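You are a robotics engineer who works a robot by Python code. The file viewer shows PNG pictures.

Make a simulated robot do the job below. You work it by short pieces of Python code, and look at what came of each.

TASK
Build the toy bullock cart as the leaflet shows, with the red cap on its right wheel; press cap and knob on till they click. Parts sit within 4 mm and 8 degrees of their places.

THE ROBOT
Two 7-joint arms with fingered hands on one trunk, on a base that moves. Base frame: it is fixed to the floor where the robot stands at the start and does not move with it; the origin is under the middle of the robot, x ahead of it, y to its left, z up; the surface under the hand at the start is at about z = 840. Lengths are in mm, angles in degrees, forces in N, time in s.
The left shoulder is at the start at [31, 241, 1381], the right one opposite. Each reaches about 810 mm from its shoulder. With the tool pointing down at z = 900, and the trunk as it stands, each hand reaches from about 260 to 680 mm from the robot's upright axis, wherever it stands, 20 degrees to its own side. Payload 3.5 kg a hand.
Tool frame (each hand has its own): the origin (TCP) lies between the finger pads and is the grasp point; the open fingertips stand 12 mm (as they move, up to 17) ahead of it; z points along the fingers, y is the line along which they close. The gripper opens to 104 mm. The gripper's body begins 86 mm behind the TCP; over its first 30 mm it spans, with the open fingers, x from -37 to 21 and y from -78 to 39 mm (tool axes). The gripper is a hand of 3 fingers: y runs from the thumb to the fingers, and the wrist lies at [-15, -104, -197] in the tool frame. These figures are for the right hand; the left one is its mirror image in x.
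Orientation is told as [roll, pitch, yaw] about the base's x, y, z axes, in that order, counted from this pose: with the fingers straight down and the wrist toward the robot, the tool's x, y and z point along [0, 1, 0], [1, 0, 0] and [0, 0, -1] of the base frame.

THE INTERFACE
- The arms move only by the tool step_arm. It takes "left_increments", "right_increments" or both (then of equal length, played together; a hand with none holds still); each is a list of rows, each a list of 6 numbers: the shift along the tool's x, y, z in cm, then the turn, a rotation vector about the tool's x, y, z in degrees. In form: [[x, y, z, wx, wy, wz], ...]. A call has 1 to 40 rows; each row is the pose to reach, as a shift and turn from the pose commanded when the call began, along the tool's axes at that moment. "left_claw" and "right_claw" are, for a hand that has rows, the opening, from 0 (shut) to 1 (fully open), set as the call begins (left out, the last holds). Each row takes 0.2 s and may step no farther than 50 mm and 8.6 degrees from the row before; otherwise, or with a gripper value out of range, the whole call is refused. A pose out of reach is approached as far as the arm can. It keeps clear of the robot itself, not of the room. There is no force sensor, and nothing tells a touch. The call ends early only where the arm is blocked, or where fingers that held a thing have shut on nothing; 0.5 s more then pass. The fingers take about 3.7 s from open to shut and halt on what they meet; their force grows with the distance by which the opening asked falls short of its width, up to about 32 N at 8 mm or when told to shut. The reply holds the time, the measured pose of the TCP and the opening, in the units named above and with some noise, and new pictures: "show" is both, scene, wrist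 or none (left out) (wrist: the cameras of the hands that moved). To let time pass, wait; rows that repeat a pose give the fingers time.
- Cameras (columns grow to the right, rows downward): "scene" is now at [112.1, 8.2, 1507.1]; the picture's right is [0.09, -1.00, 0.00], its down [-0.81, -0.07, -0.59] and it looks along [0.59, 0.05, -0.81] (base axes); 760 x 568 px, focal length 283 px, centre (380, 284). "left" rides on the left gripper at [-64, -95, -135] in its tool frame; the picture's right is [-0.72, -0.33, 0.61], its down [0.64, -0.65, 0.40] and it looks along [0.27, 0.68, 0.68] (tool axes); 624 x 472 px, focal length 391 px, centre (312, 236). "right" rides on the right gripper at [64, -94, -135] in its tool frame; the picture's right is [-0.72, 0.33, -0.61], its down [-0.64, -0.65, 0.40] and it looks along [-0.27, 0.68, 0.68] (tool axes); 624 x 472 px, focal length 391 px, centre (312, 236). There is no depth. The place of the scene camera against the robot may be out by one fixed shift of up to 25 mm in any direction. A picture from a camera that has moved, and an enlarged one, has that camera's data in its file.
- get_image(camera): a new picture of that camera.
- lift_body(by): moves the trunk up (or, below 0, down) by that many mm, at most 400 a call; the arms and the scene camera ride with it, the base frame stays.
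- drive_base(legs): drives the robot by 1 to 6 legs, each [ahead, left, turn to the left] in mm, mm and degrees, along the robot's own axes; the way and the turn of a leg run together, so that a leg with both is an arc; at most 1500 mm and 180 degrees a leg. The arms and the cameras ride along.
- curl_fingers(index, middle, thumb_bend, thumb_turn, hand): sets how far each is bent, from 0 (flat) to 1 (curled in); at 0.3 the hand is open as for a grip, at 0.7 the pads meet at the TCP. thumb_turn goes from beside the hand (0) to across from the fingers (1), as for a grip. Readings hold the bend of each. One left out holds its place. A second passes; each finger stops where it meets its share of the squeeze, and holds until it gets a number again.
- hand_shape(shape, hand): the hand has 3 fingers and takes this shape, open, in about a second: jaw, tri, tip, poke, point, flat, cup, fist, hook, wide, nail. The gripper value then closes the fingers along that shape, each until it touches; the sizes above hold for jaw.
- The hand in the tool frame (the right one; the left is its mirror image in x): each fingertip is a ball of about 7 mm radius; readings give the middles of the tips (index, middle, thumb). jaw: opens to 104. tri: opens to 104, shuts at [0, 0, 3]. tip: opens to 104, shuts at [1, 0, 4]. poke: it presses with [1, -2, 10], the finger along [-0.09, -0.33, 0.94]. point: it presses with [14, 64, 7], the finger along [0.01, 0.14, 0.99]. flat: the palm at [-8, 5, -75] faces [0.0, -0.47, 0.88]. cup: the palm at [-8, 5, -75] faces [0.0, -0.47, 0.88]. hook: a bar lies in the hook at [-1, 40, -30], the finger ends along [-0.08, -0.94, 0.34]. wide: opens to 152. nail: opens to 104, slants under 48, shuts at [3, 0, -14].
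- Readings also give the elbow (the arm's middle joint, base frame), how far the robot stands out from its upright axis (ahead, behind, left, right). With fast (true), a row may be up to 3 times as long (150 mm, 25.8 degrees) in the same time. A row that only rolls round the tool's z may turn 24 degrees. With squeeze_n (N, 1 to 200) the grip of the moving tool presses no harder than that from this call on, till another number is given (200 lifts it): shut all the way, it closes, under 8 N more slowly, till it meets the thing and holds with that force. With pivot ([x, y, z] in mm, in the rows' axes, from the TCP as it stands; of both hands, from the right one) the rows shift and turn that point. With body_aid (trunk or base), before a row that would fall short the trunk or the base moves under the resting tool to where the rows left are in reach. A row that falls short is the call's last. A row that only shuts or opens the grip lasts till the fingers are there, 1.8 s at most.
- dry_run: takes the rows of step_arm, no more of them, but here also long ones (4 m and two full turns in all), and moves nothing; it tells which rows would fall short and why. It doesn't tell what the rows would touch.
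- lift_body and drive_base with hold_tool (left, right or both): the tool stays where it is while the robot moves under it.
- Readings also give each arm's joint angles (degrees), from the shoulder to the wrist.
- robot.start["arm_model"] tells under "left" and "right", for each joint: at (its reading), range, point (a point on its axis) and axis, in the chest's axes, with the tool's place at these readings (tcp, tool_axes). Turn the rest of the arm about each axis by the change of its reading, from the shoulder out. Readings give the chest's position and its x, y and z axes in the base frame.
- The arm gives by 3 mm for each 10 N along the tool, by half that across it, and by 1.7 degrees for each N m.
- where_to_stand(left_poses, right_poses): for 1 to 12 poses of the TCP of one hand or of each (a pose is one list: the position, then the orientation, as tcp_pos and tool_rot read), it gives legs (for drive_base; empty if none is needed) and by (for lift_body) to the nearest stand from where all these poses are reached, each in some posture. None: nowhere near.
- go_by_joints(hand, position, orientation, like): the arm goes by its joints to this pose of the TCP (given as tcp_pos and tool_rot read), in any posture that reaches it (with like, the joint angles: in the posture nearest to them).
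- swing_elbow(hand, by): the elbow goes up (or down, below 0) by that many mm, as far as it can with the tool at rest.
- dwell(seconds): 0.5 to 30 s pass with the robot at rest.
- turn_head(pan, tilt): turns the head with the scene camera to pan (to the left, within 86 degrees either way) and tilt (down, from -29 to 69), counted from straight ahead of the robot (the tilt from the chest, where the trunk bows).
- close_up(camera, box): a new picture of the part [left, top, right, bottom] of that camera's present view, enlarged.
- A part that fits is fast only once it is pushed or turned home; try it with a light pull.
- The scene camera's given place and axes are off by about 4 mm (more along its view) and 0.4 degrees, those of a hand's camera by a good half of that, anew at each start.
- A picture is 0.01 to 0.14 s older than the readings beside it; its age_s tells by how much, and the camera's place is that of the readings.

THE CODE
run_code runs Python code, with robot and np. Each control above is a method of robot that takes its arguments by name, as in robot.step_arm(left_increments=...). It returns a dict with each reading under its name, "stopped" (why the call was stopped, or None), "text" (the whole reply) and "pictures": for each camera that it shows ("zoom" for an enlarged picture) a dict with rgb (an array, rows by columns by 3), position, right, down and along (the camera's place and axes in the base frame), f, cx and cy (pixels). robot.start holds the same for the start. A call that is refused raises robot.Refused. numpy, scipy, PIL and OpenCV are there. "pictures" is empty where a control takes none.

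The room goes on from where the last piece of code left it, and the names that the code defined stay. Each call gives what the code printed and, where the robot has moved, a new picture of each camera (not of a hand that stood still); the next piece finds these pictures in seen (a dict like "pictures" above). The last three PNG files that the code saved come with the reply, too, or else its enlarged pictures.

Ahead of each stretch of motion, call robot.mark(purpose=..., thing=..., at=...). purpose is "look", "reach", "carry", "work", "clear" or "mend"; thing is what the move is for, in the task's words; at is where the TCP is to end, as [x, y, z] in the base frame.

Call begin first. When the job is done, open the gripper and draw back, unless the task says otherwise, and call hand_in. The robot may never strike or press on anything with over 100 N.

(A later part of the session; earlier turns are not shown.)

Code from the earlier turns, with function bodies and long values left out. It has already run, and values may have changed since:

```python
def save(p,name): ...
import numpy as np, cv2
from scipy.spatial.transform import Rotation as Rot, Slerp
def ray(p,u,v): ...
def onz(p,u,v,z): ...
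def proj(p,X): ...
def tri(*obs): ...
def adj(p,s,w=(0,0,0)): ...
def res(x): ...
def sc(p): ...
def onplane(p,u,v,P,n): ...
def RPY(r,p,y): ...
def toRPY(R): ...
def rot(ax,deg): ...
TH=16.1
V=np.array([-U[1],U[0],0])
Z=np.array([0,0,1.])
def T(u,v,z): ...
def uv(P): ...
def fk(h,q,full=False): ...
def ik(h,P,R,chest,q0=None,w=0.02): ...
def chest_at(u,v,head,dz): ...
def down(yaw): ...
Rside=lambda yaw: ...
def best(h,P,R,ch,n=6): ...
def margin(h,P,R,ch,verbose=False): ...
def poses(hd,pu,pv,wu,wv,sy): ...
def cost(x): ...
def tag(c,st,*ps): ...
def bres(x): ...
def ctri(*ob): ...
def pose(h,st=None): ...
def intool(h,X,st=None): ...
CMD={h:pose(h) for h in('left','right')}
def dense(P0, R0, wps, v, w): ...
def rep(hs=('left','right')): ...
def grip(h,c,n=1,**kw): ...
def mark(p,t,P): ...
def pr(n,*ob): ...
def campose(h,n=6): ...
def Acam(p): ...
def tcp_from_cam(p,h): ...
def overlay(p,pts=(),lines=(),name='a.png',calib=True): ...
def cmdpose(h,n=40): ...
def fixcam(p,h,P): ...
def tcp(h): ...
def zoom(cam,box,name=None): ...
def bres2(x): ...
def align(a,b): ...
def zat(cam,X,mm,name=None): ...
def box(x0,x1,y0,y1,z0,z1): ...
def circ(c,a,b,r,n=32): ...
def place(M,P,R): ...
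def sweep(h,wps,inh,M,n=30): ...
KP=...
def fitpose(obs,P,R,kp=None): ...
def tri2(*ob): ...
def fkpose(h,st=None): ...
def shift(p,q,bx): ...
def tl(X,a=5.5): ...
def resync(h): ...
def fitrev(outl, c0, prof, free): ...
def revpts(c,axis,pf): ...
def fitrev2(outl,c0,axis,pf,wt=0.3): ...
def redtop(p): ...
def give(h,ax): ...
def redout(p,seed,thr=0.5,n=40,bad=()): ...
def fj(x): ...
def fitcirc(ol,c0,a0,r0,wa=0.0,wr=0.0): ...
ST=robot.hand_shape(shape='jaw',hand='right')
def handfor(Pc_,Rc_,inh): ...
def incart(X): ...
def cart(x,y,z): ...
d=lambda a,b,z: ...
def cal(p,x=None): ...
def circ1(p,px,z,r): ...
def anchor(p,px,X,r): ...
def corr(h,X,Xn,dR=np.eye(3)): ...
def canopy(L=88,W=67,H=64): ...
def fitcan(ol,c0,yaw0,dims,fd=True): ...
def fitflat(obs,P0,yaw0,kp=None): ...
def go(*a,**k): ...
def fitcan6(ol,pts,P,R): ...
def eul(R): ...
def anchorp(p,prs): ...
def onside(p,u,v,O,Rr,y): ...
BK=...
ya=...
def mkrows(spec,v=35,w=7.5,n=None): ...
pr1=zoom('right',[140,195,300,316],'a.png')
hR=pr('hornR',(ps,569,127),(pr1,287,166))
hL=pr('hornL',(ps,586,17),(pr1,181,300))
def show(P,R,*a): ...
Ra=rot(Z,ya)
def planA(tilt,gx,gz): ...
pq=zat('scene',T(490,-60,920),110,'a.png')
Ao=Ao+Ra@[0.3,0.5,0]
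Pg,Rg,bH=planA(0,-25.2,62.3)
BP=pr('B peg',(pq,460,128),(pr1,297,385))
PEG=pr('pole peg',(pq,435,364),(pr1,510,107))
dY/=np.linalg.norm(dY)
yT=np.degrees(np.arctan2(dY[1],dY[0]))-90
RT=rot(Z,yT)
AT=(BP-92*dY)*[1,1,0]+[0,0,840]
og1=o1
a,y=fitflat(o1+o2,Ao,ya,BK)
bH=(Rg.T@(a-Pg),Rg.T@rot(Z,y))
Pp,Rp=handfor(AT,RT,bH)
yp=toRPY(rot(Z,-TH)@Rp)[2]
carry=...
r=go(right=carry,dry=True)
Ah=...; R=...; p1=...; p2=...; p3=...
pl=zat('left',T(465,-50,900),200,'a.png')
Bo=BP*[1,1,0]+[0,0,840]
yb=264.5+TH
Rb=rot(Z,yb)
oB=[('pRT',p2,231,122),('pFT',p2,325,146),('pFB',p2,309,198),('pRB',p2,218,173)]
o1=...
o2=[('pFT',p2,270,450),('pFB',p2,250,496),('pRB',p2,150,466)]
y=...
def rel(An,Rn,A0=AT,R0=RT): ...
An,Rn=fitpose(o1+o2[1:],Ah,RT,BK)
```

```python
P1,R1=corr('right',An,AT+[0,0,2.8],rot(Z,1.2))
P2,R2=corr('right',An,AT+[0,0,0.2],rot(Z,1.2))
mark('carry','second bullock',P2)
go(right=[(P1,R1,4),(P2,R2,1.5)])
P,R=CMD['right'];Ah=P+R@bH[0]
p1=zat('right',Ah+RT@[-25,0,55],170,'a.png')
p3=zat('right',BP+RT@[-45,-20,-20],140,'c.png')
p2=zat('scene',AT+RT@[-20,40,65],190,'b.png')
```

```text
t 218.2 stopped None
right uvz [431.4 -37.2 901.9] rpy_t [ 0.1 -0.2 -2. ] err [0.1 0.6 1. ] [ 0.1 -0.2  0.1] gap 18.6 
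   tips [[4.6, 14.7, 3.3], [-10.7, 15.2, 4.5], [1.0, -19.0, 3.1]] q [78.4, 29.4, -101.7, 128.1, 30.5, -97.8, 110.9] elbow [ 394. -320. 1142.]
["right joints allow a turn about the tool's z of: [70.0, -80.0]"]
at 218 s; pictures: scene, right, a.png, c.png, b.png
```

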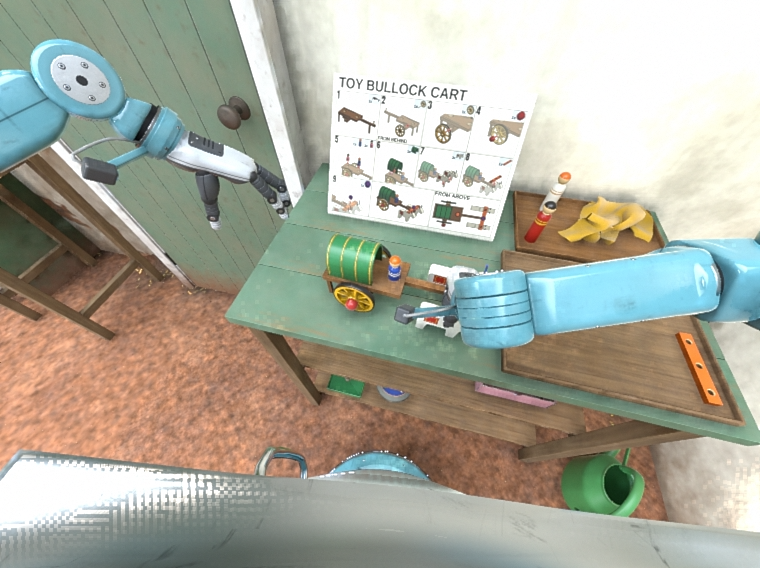

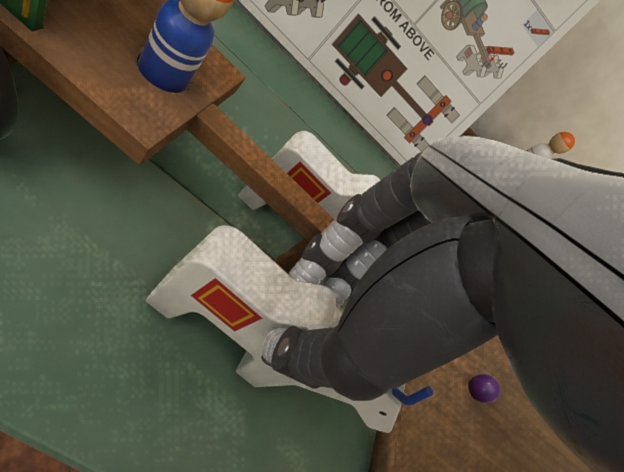

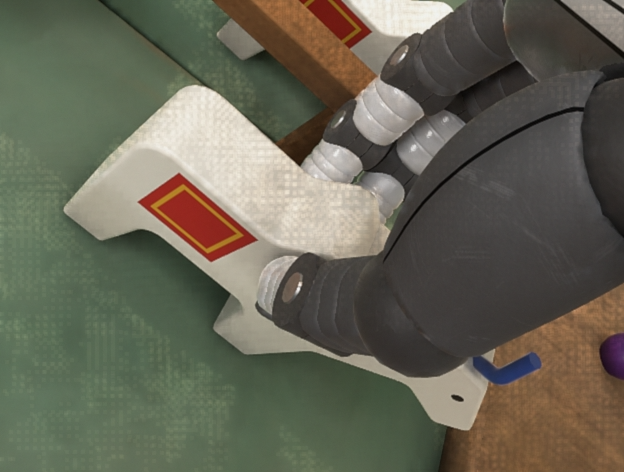

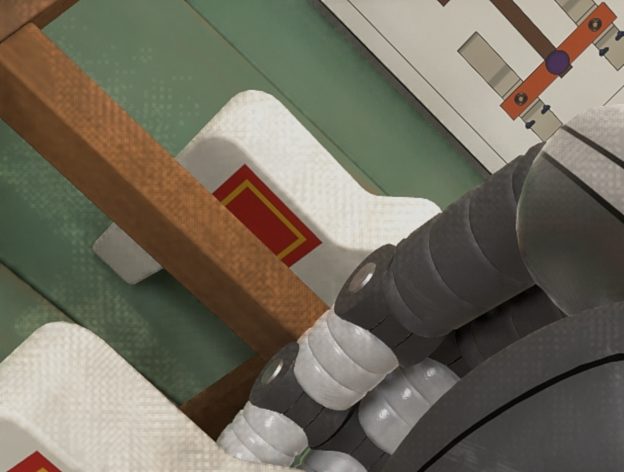

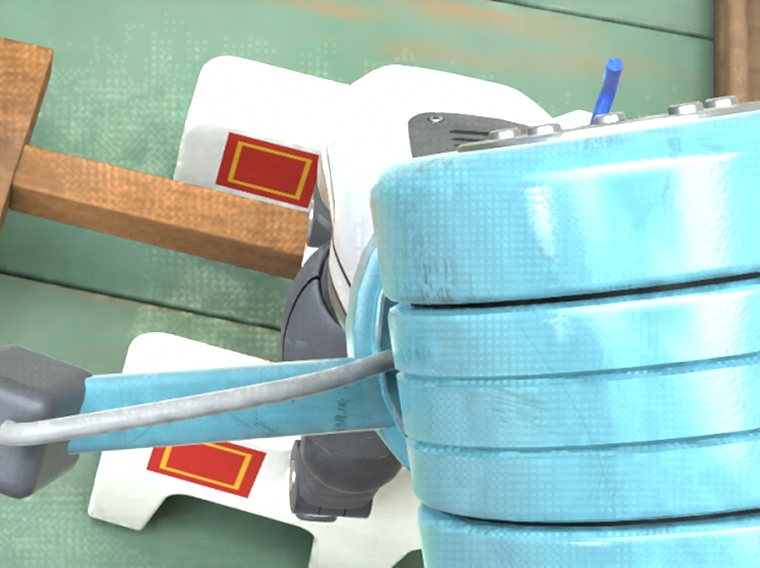

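```python
anchorp(p3,[(Bo+Rb@BK['pRT'],245,164),(Bo+Rb@BK['pFT'],322,242)]);p1['bias']=p3['bias']
anchorp(p2,[(Bo+Rb@BK['pRT'],228,132),(Bo+Rb@BK['pRB'],215,183),(Bo+Rb@BK['pFB'],308,208),(hL,615,65)])
o1=[('pRT',p1,178,173),('pFT',p1,257,239),('pFB',p1,213,262),('pRB',p1,138,201),('eyeR',p1,457,398),('hornR',p1,535,360)]
o2=[('pFT',p2,266,452),('pFB',p2,248,498),('pRB',p2,147,468)]
An,Rn=fitpose(o1+o2,AT,RT,BK);rel(An,Rn)
for pp,u,v,z in((p2,53,49,907.3),(p2,28,144,907.3),(p2,170,178,907.3),(p2,305,211,907.3),(p2,298,278,896.3),(p2,10,209,896.3),(p3,33,23,907.3),(p3,328,308,907.3),(p3,255,352,896.3)):
    print((RT.T@(onz(cal(pp),u,v,z)-AT)).round(1))
print(give('right',Z))
```

```text
right bias [-0.1  0.4  0.7] [0.1, 0.1]
scene bias [ 0.   0.  -0.1] [0.2, 0.2, 0.3, 0.4]
res [0.3 0.2 0.3 0.4 0.3 0.3 0.3 0.1 0.2]
[-0.3  0.2 -0.5] [ 0.4  0.7 -0.7] peg [ 0.8 -0.4 81.8] hump [-24.5   0.1  59.9]
[-115.6   87.8   67.3]
[-114.4   54.7   67.3]
[-76.8  54.9  67.3]
[-41.8  54.8  67.3]
[-39.3  41.8  56.3]
[-114.9   41.    56.3]
[-115.    54.1   67.3]
[-34.5  53.8  67.3]
[-40.   40.6  56.3]
0.9
at 218 s; pictures: none, as the robot has not moved
```

```python
P,R=CMD['right']
mark('clear','second bullock',P+[0,0,45])
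go(right=[(P-0.6*RT[:,1],R)],rc=0.25,n=4)
go(right=[(P-0.6*RT[:,1]+[0,0,18],R,7),(P+T(0,0,48),R,16)])
py=zat('scene',T(455,-495,852),200,'a.png')
p1=zat('right',AT+RT@[-15,20,60],170,'b.png')
```

```text
t 220.2 stopped None
right uvz [431.1 -37.2 902.2] rpy_t [ 0.1 -0.2 -2. ] err [0.4 0.5 1.3] [ 0.1 -0.2  0.1] gap 25.7 
   tips [[6.1, 20.8, 4.1], [-11.0, 19.8, 4.0], [1.6, -21.3, 3.5]] q [78.4, 29.4, -101.6, 128.1, 30.5, -97.9, 110.9] elbow [ 395. -320. 1139.]
["right joints allow a turn about the tool's z of: [60.0, -80.0]"]
t 221.8 stopped None
right uvz [429.9 -37.6 949.2] rpy_t [ 0.2 -0.2 -2. ] err [-1.4  0.2  0.3] [ 0.2 -0.2  0.1] gap 25.5 
   tips [[6.1, 20.8, 4.1], [-11.0, 19.8, 4.0], [-0.1, -21.2, 3.1]] q [83.4, 29.9, -96.5, 132.3, 38.5, -102.0, 110.0] elbow [ 403. -316. 1165.]
["right joints allow a turn about the tool's z of: [60.0, -270.0]"]
at 222 s; pictures: scene, right, a.png, b.png
```

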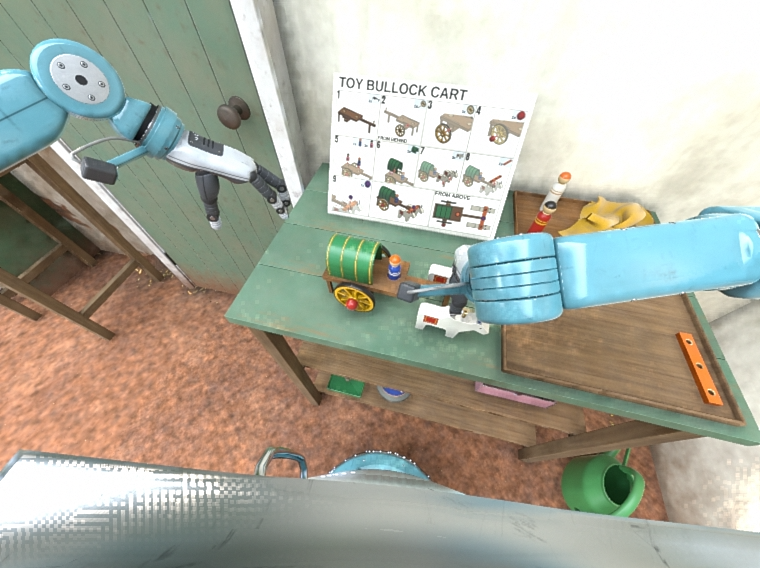

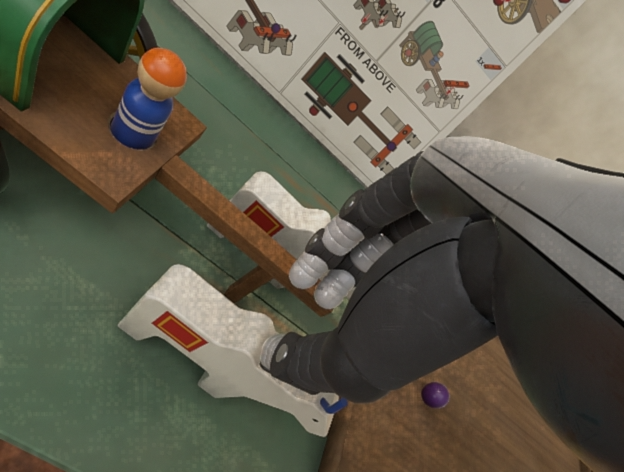

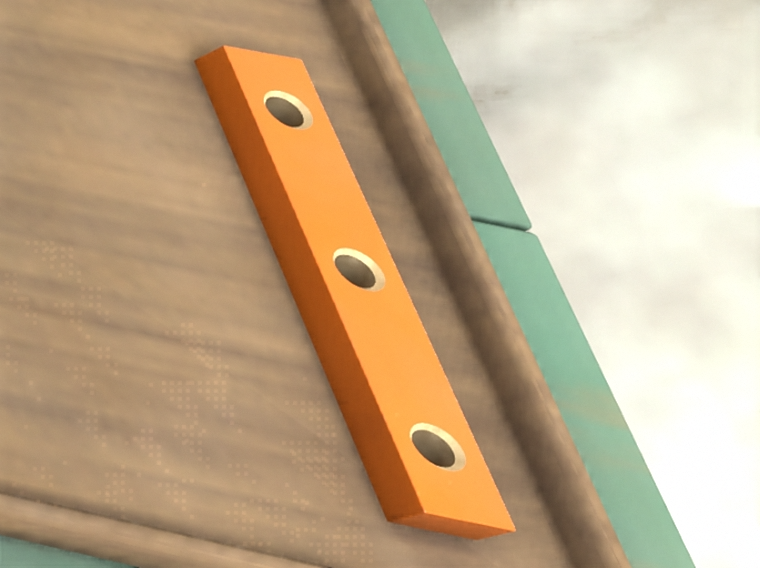

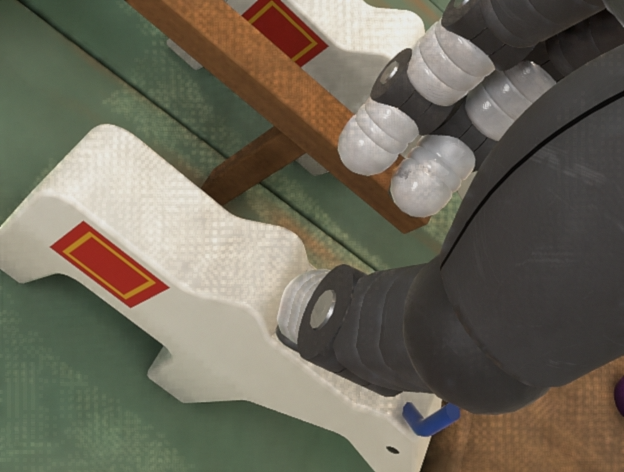

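```python
for nm,u,v,z in(('c1',224,45,854.8),('c2',301,59,854.8),('c3',515,531,854.8),('c4',423,512,854.8),('b1',195,61,844.8),('b4',388,521,844.8),('b3',475,539,844.8),('h1',288,110,854.8),('h2',359,269,854.8),('h3',438,447,854.8),('rim foot',392,170,844.8),('rim foot',560,545,844.8),('rim out',470,215,855),('rim out',630,566,855),('rim in top',445,215,855),('rim in top',545,430,855)):
    print(nm,uv(onz(cal(py),u,v,z)).round(1))
P,R=tcp('right'),CMD['right'][1]
for x in(6.5,7.5,8.5):
    X=onplane(cal(p1),323,309,P+R@[x,0,0],R[:,0]);print('thumb IP',(R.T@(X-P)).round(1))
pt=zat('scene',P+R@[0,-25,-10],100,'a.png')
pl=zat('left',T(465,-50,900),200,'b.png')
pe=zat('scene',T(375,-510,850),100,'c.png')
```

```text
c1 [ 519.  -472.   854.8]
c2 [ 519.2 -491.6  854.8]
c3 [ 391.2 -493.1  854.8]
c4 [ 391.  -473.1  854.8]
b1 [ 518.8 -472.3  844.8]
b4 [ 391.4 -474.   844.8]
b3 [ 391.6 -493.3  844.8]
h1 [ 501.1 -482.   854.8]
h2 [ 455.3 -482.7  854.8]
h3 [ 409.1 -483.4  854.8]
rim foot [ 494.8 -513.7  844.8]
rim foot [ 394.8 -513.2  844.8]
rim out [ 478.5 -517.6  855. ]
rim out [ 388.5 -516.3  855. ]
rim in top [ 477.  -511.1  855. ]
rim in top [ 419.8 -511.1  855. ]
thumb IP [  6.5 -28.6 -12.8]
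thumb IP [  7.5 -29.8 -14.9]
thumb IP [  8.5 -30.9 -17. ]
at 222 s; pictures: a.png, b.png, c.png
```

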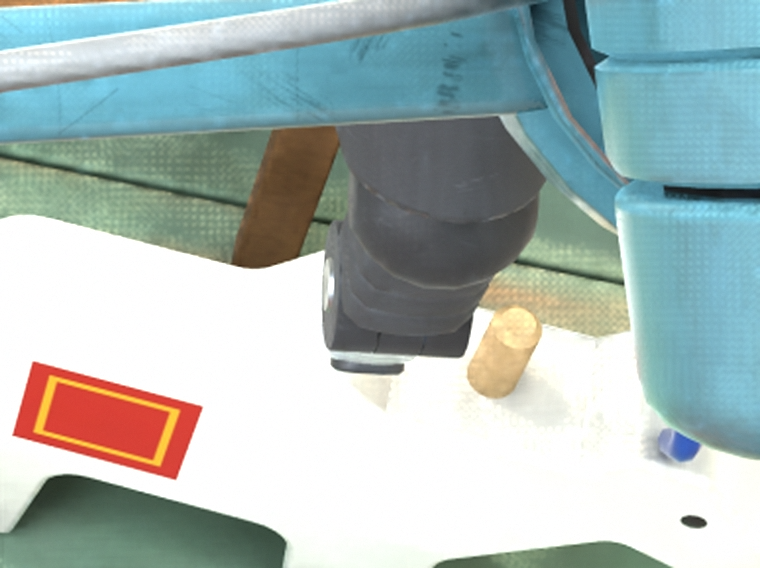

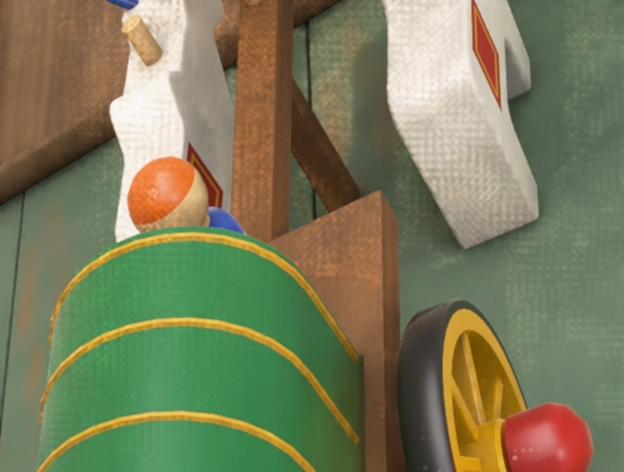

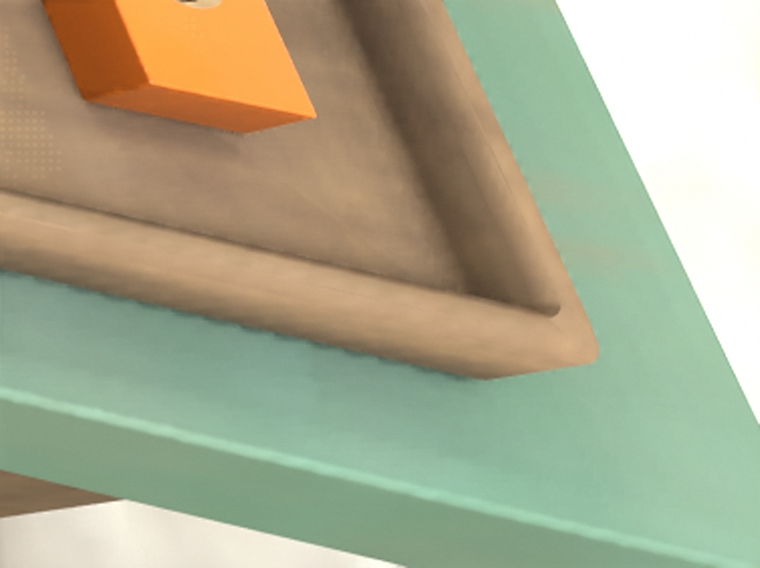

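```python
Yo=T(455.2,-482.6,854.8);yy=TH+0.6;Ry=rot(Z,yy)   # yoke frame: x along its length (+u), origin at top centre
Rg=rot(Ry[:,0],2.4)@down(90.6)
print('thumb/finger dz',(Rg@[0,-18,3])[2],(Rg@[0,16,4.4])[2])
Pg=Yo+Ry@[0,1.6,-10+7.2+3.7+0.2]
show(Pg,Rg)
reach=[(T(442,-75,964),down(5)),(T(458,-140,966),down(20)),(T(470,-250,950),down(45)),(T(460,-400,918),down(76)),(Pg+T(0,5,40),Rg),(Pg+[0,0,15],Rg,14)]
r=go(right=reach+[(Pg,Rg)],dry=True)
if 'every row is in reach' in r['text']:
    mark('reach','yoke',Pg)
    go(right=reach,rc=0.285)
    p1=zat('right',Yo+[0,0,5],190,'a.png')
    p2=zat('scene',Yo+[0,0,10],200,'b.png')
    pq=zat('scene',T(474,-66,920),150,'c.png')
```

```text
thumb/finger dz -3.7511302574221688 -3.7261299927677833
[ 455.2 -481.   855.9] [ 0.  -2.4 90.6] z [-0.    0.04 -1.  ] y [-0.01  1.    0.04] ()
17 rows: every row is in reach
right fingertips at the last pose, as now bent (base frame): [[559.0, -318.0, 853.0], [575.0, -313.0, 853.0], [576.0, -355.0, 852.0]]
t 225.3 stopped None
right uvz [ 456.  -481.1  871.4] rpy_t [-0.1 -2.6 90.6] err [ 0.8 -0.1  0.5] [ 0.2 -0.1 -0. ] gap 28.8 
   tips [[6.1, 22.2, 4.5], [-10.6, 21.8, 3.7], [0.8, -21.9, 3.1]] q [81.0, 77.4, -109.0, 58.5, 145.6, -76.1, -121.0] elbow [ 242. -505. 1196.]
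["right joints allow a turn about the tool's z of: [70.0, -80.0]"]
at 225 s; pictures: scene, right, a.png, b.png, c.png
```

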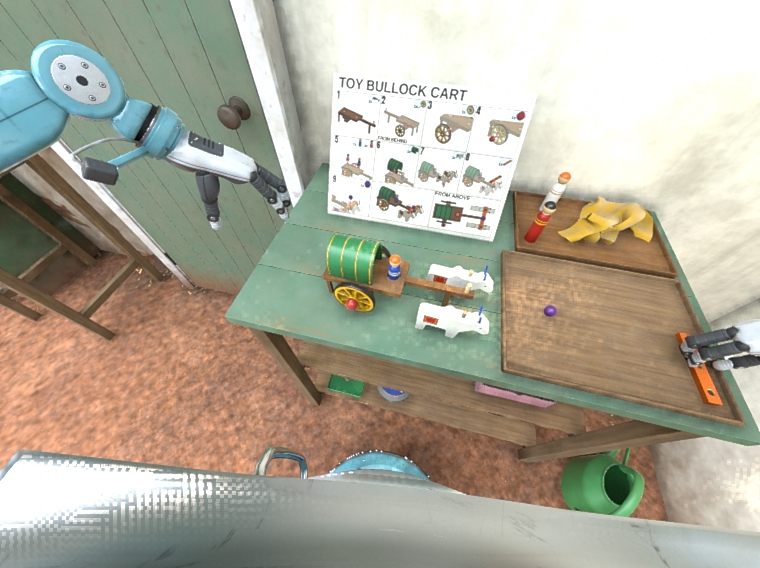

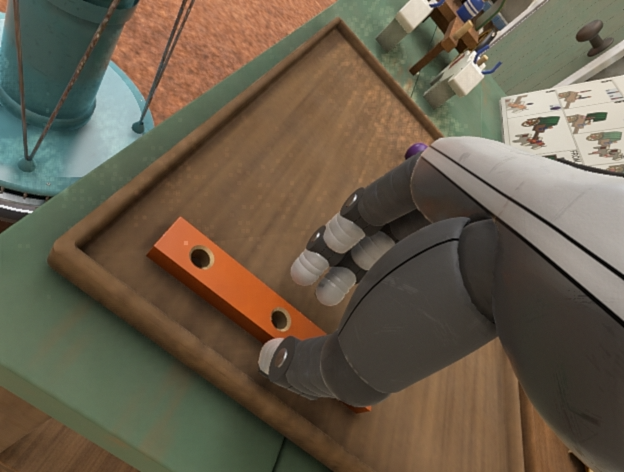

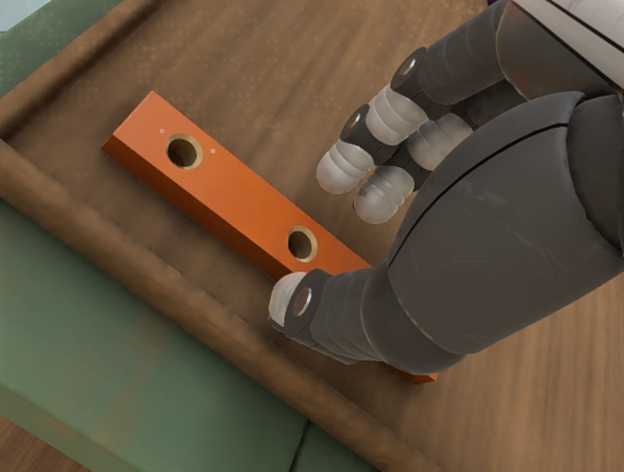

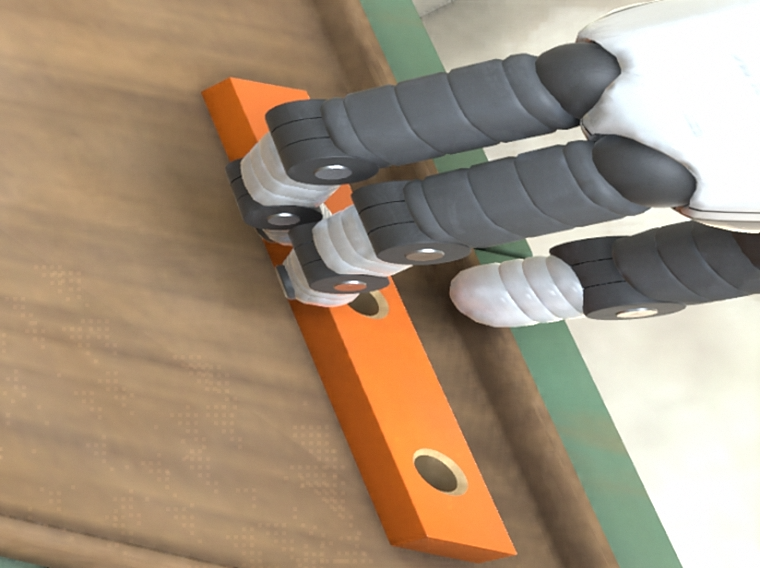

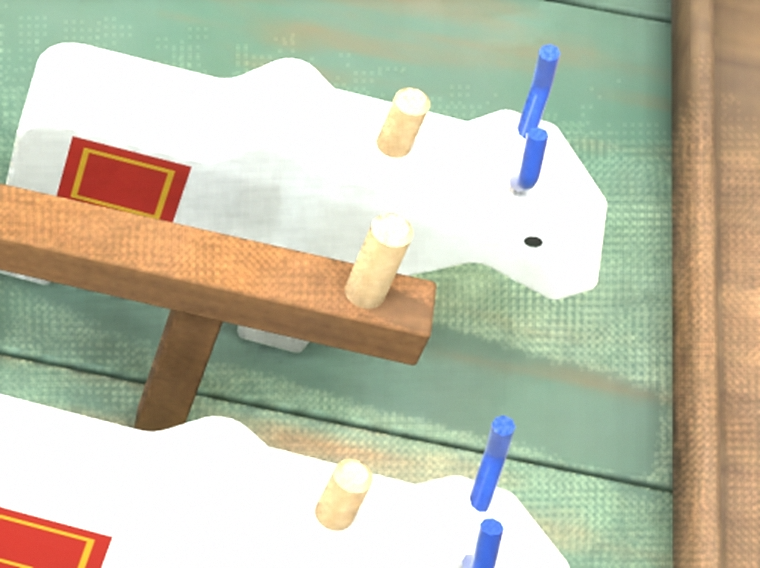

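```python
YK={'hn':[-46,0,0],'hm':[0,0,0],'hf':[46,0,0],'nl':[-64,10,0],'nr':[-64,-10,0],'fl':[64,10,0],'fr':[64,-10,0],'nlb':[-64,10,-10],'nrb':[-64,-10,-10],'flb':[64,10,-10],'frb':[64,-10,-10]}
for k,a_,b_ in(('hn',(184,152),(441,472)),('hm',(302,243),(363,297)),('nl',(153,90),(426,536)),('nr',(101,148),(517,554))):
    X,e=ctri((p1,*a_),(p2,*b_));print(k,(Ry.T@(X-Yo)-YK[k]).round(1),e)
oy=[('hn',p1,184,152),('hm',p1,302,243),('nl',p1,153,90),('nr',p1,101,148),('fr',p1,438,378)]
a,Rn=fitpose(oy,Yo,Ry,YK);print(Ry.T@(a-Yo),np.degrees(Rot.from_matrix(Ry.T@Rn).as_rotvec()))
a,y=fitflat(oy,Yo,yy,YK);print(Ry.T@(a-Yo),y-yy)
X=pr('thumb IP',(p1,303,301),(p2,637,313));P,R=tcp('right'),CMD['right'][1];print(R.T@(X-P),uv(P))
gB=onz(cal(pq),411,101,922.3);gP=onz(cal(pq),391,230,930.2);gA=onz(cal(pq),352,476,922.3)
for g in(gB,gP,gA): print(uv(g).round(1),(RT.T@(g-AT)).round(1))
pz=zoom('right',[400,0,520,91],'a.png')
pz2=zat('scene',T(474,-66,925),112,'b.png')
```

```text
hn [-0.9  1.3  1.8] [0.0, 0.0]
hm [-1.3  1.8  1.9] [0.3, 0.3]
nl [-0.8  1.6  1.6] [0.0, 0.0]
nr [-0.1 -1.7 -1.2] [0.7, 0.7]
res [1.2 0.6 0.6 1.2 0.1]
[-1.05  1.77  2.24] [27.25 -2.68  1.45]
res [1.1 0.4 1.8 2.8 0.6]
[-0.73  2.53  0.  ] 1.7326755854061453
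thumb IP base [ 572.3 -370.3  886.7] uvz [ 447.1 -514.5  886.7] [0.0, 0.0]
[  8.24 -32.77 -17.25] [ 455.03 -480.94  870.85]
[520.1 -69.4 922.3] [ 0.1 92.  82.3]
[479.9 -65.2 930.2] [-1.4 51.6 90.2]
[427.3 -62.5 922.3] [-0.4 -1.  82.3]
at 225 s; pictures: a.png, b.png
```

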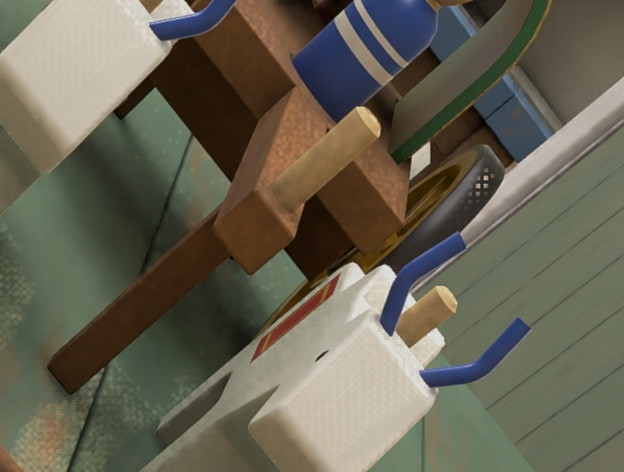

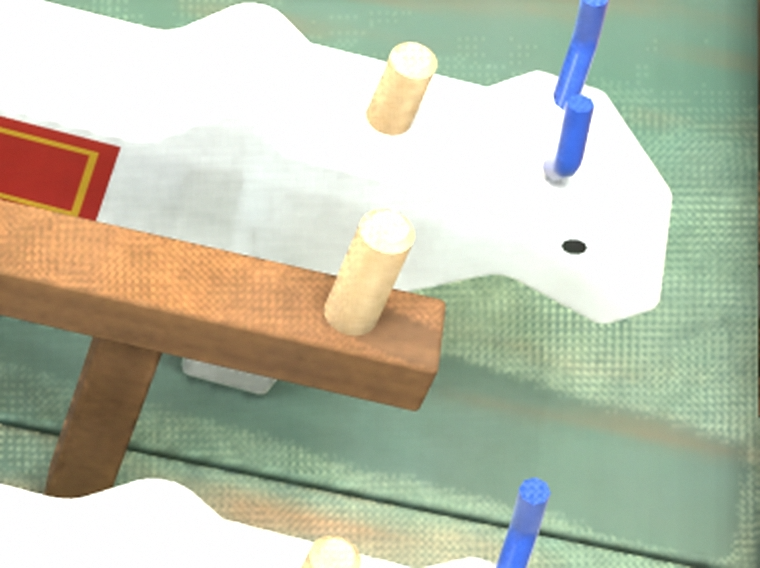

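```python
p4=zat('right',Yo+Ry@[-30,0,0],85,'a.png')
oy=[('hn',p1,184,152),('hm',p1,302,243),('nl',p1,153,90),('nrb',p1,101,148),('fr',p1,438,378),('frb',p1,416,383)]
a,Rn=fitpose(oy,Yo,Ry,YK);print(Ry.T@(a-Yo),np.degrees(Rot.from_matrix(Ry.T@Rn).as_rotvec()))
anchorp(p1,[(Yo+Ry@YK[k],u,v) for k,_,u,v in oy])
for u,v in((150,243),(250,322),(400,437)): print('rim in',uv(onz(cal(p1),u,v,853)).round(1))
for u,v in((100,268),(305,418)): print('rim out',uv(onz(cal(p1),u,v,840)).round(1))
print(uv(fkpose('right')[0]),uv(CMD['right'][0]))
```

```text
res [0.4 0.3 0.1 0.4 0.3 0.1]
[-0.83  3.24  0.25] [ 0.53 -0.66  0.14]
right bias [ 0.8 -3.  -0.5] [0.7, 0.3, 0.4, 0.1, 0.9, 0.6]
rim in [ 416.7 -511.4  853. ]
rim in [ 451.7 -512.7  853. ]
rim in [ 511.7 -514.   853. ]
rim out [ 411.7 -518.7  840. ]
rim out [ 486.1 -520.1  840. ]
[ 454.88 -480.89  870.81] [ 455.18 -481.    870.9 ]
at 225 s; pictures: a.png
```

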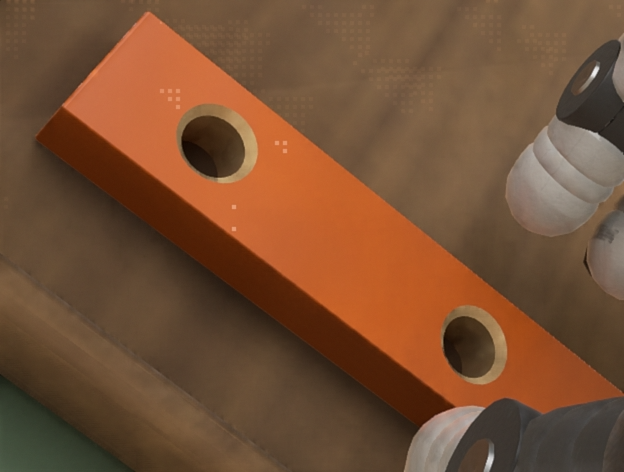

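```python
tips=[P+R@np.array(t) for t in ST['right_fingertips']]
def ball(p,X,r):
    q=cal(p);d=X-q['position'];d/=np.linalg.norm(d);e1=np.cross(d,Z);e1/=np.linalg.norm(e1);e2=np.cross(d,e1)
    return [X+r*(np.cos(t)*e1+np.sin(t)*e2) for t in np.linspace(0,2*np.pi,40)]
p1.pop('bias')
p5=zat('scene',P+[0,0,-3],110,None)
overlay(p5,tips,[ball(p5,t,7.2) for t in tips],'a.png')
p6=zat('right',P+[0,0,-3],80,None)
overlay(p6,tips,[ball(p6,t,7.2) for t in tips],'b.png')
```

```text
at 225 s; pictures: a.png, b.png
```

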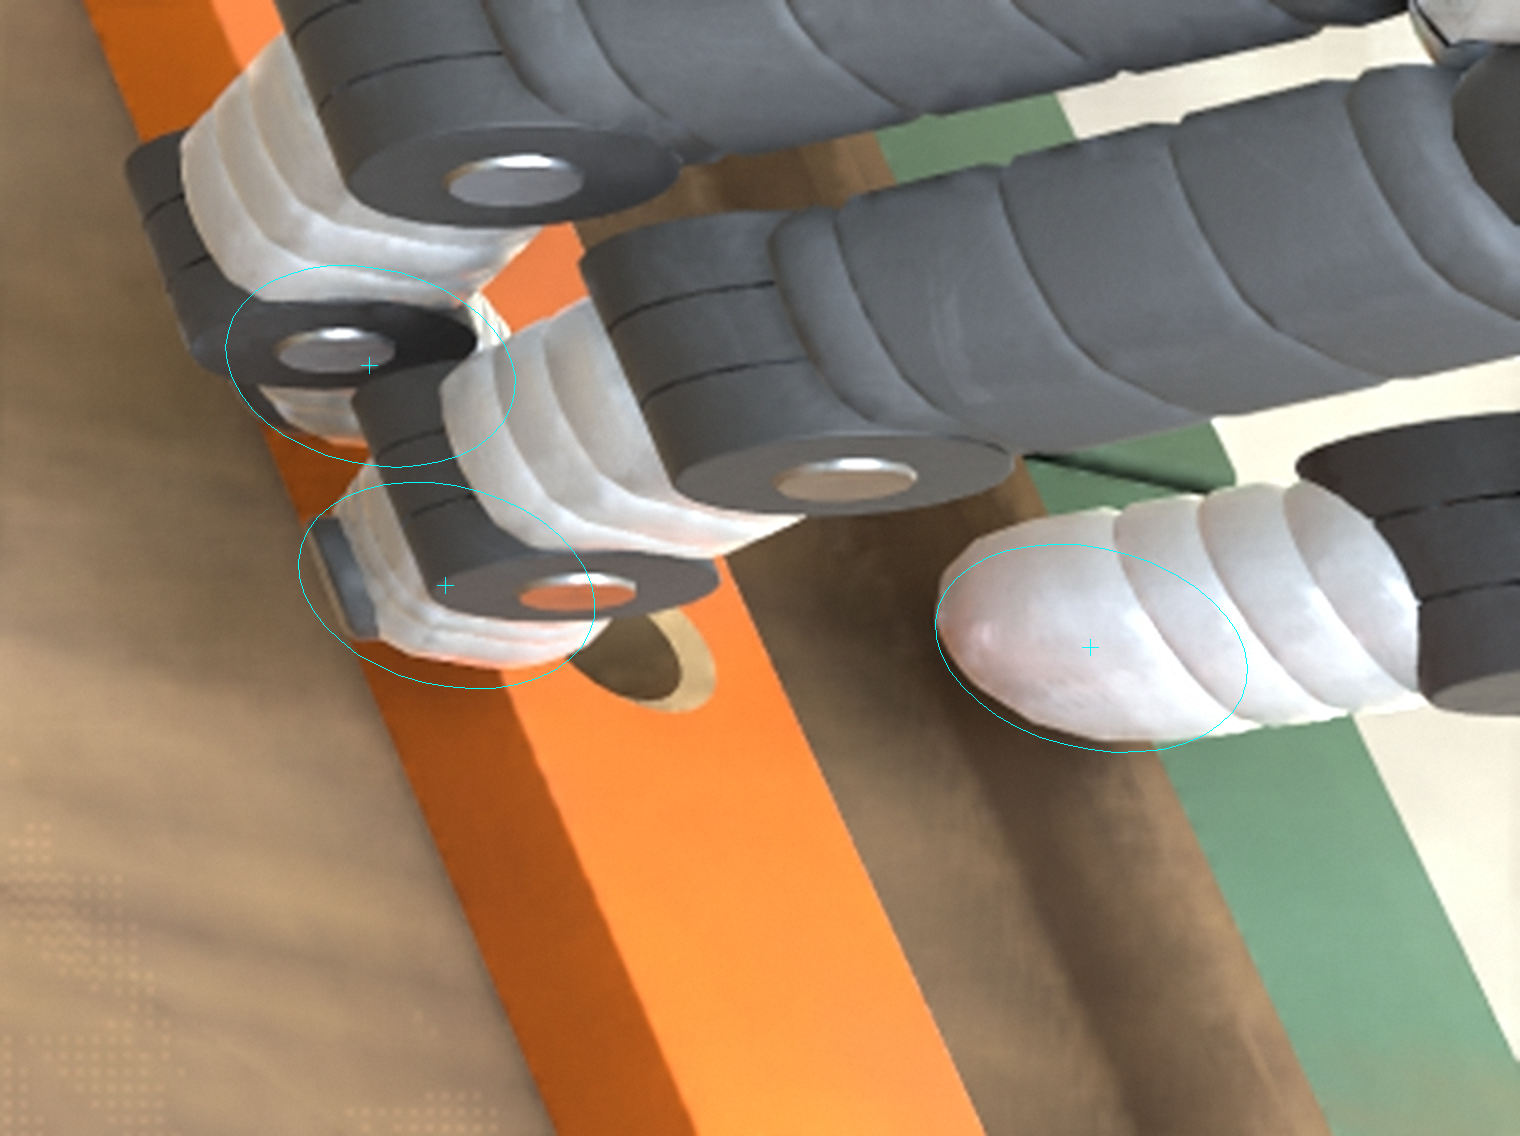

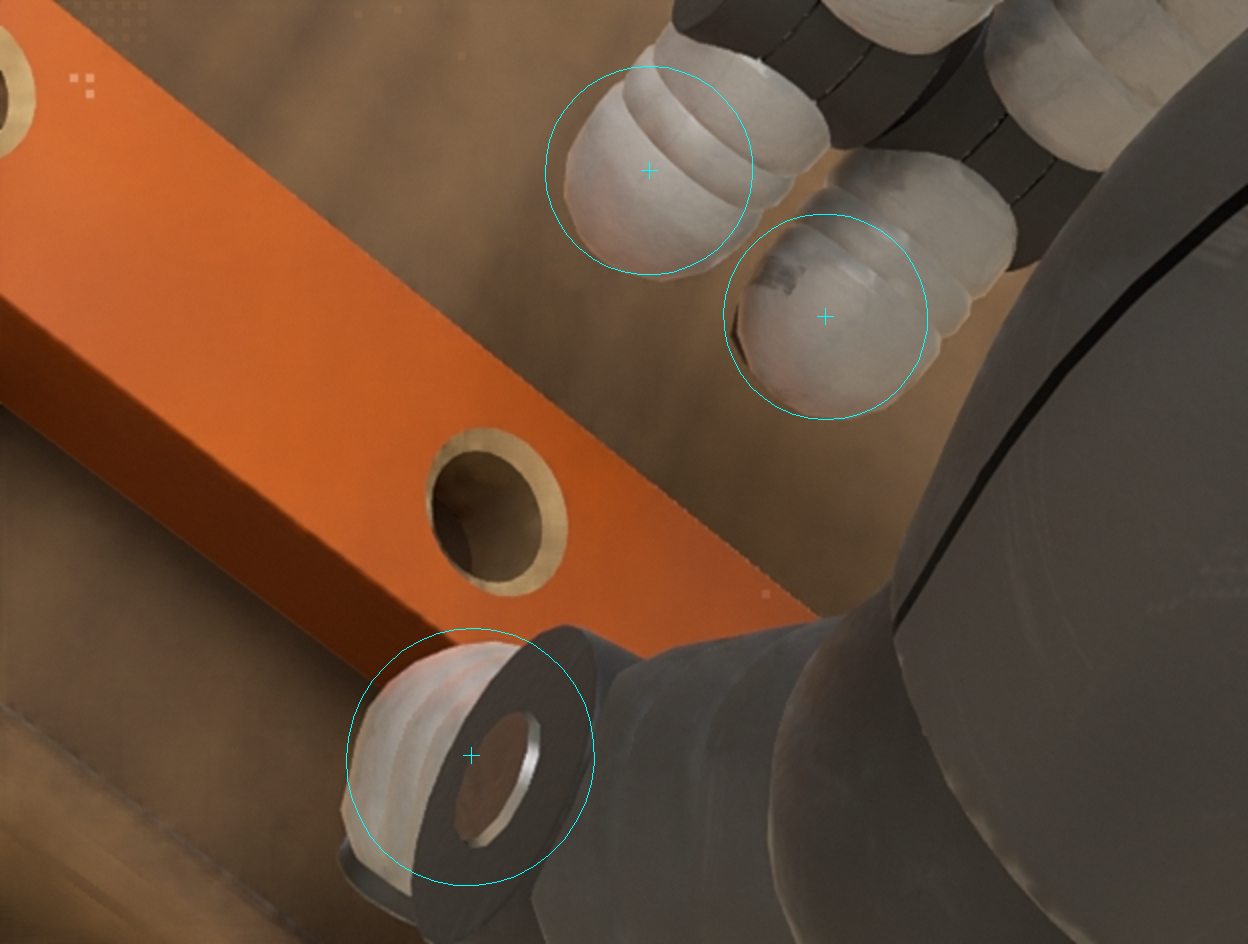

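```python
Pg2=Pg+Ry@[-1.0,2.0,0.6]
mark('reach','yoke',Pg2)
go(right=[(Pg2+[0,0,10],Rg,5),(Pg2,Rg,4)])
g0=give('right',Z);print('give',g0)
if g0<2.0:
    grip('right',0.0,squeeze_n=12)
    print(give('right',Z))
p1=zat('right',Yo+[0,0,5],190,'a.png')
p2=zat('scene',Yo+[0,0,10],200,'b.png')
```

```text
t 226.7 stopped None
right uvz [ 454.  -477.8  859.1] rpy_t [-0.1 -2.3 90.4] err [-0.2  1.2  2.6] [-0.1 -0.1 -0.2] gap 29.3 
   tips [[6.1, 22.2, 4.5], [-10.6, 21.8, 3.7], [0.8, -21.9, 3.1]] q [78.8, 76.4, -108.9, 57.7, 146.7, -74.5, -122.1] elbow [ 247. -499. 1192.]
["right joints allow a turn about the tool's z of: [70.0, -80.0]"]
give 2.3
at 227 s; pictures: scene, right, a.png, b.png
```

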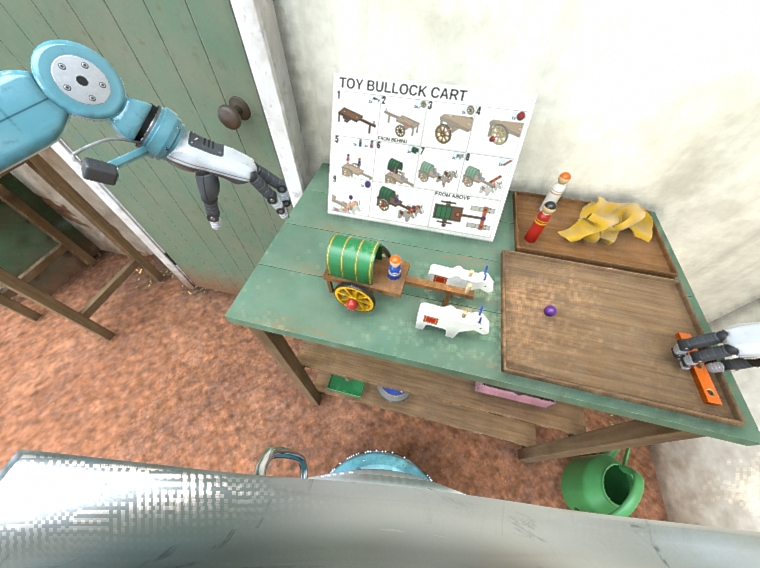

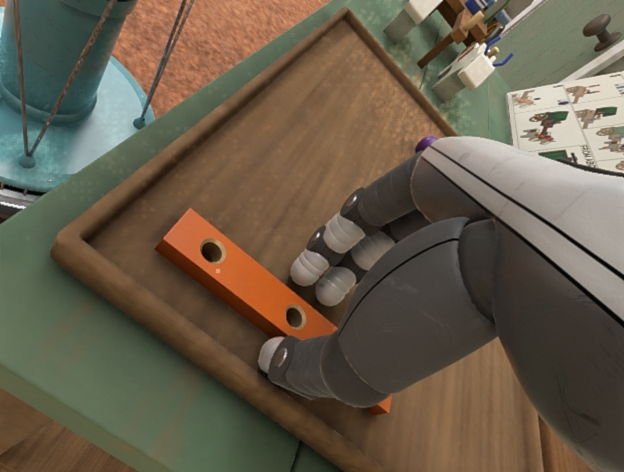

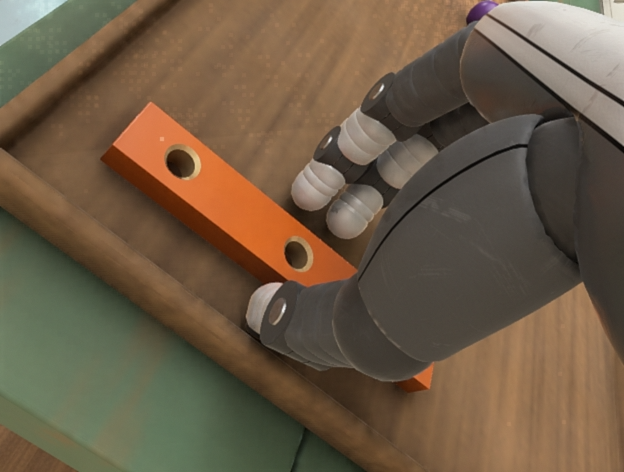

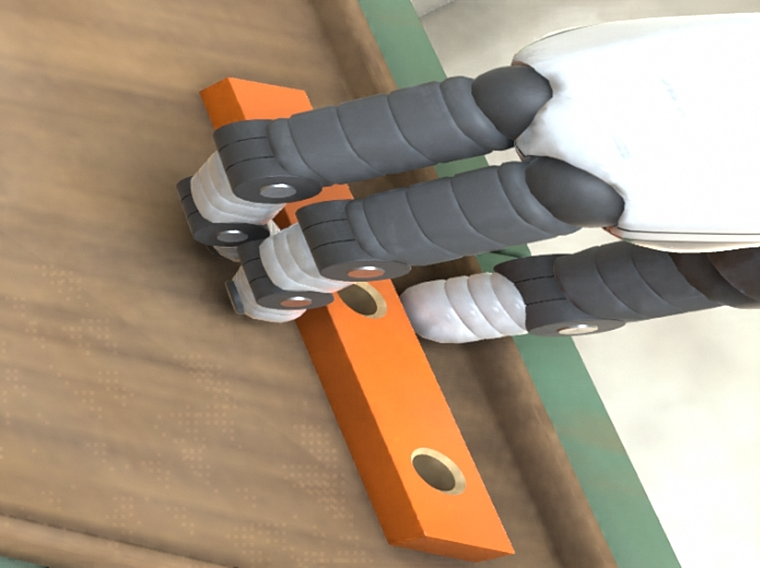

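```python
P,R=tcp('right'),CMD['right'][1];print(uv(P),uv(fkpose('right')[0]),uv(CMD['right'][0]))
oy=[('hn',p1,183,161),('hm',p1,299,254),('nl',p1,151,101),('nrb',p1,100,158),('fr',p1,434,363),('frb',p1,412,392)]
a,Rn=fitpose(oy[:4],Yo,Ry,YK);print(Ry.T@(a-Yo),np.degrees(Rot.from_matrix(Ry.T@Rn).as_rotvec()))
for k,a_,b_ in(('hn',(183,161),(439,471)),('hm',(299,254),(361,296)),('nl',(151,101),(424,535))):
    X,e=ctri((p1,*a_),(p2,*b_));print(k,(Ry.T@(X-Yo)-YK[k]).round(1),e)
X=pr('thumb IP',(p1,278,311),(p2,578,329));print(R.T@(X-P))
tips=[P+R@np.array(t) for t in ST['right_fingertips']]
for t in tips: print((Ry.T@(t-Yo)).round(1))
p5=zat('scene',P+[0,0,-3],110,None)
overlay(p5,tips,[ball(p5,t,7.2) for t in tips],'a.png')
p6=zat('right',P+[0,0,-3]-8*V,80,None)
overlay(p6,tips,[ball(p6,t,7.2) for t in tips],'b.png')
r=robot.get_image(camera='right');print(r.keys());print(r['text'][:600])
```

```text
[ 454.36 -479.42  857.48] [ 454.55 -479.82  858.46] [ 454.16 -479.01  856.5 ]
res [0.1 0.  0.1 0.2]
[-0.91  1.11 -0.45] [-2.31 -1.09 -1.14]
hn [-0.8  0.4  0.8] [0.4, 0.4]
hm [-0.7  0.6  0.5] [0.6, 0.6]
nl [-0.5  0.4  0.3] [0.3, 0.3]
thumb IP base [ 571.2 -369.2  873.9] uvz [ 446.5 -513.1  873.9] [0.5, 0.5]
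[  8.24 -32.89 -17.77]
[-6.9 25.6 -0.9]
[ 9.8 25.1 -0.1]
[ -1.6 -18.6  -1.3]
dict_keys(['stopped', 'text', 'taken', 'pictures'])
taken
at 227 s; pictures: a.png, b.png
```

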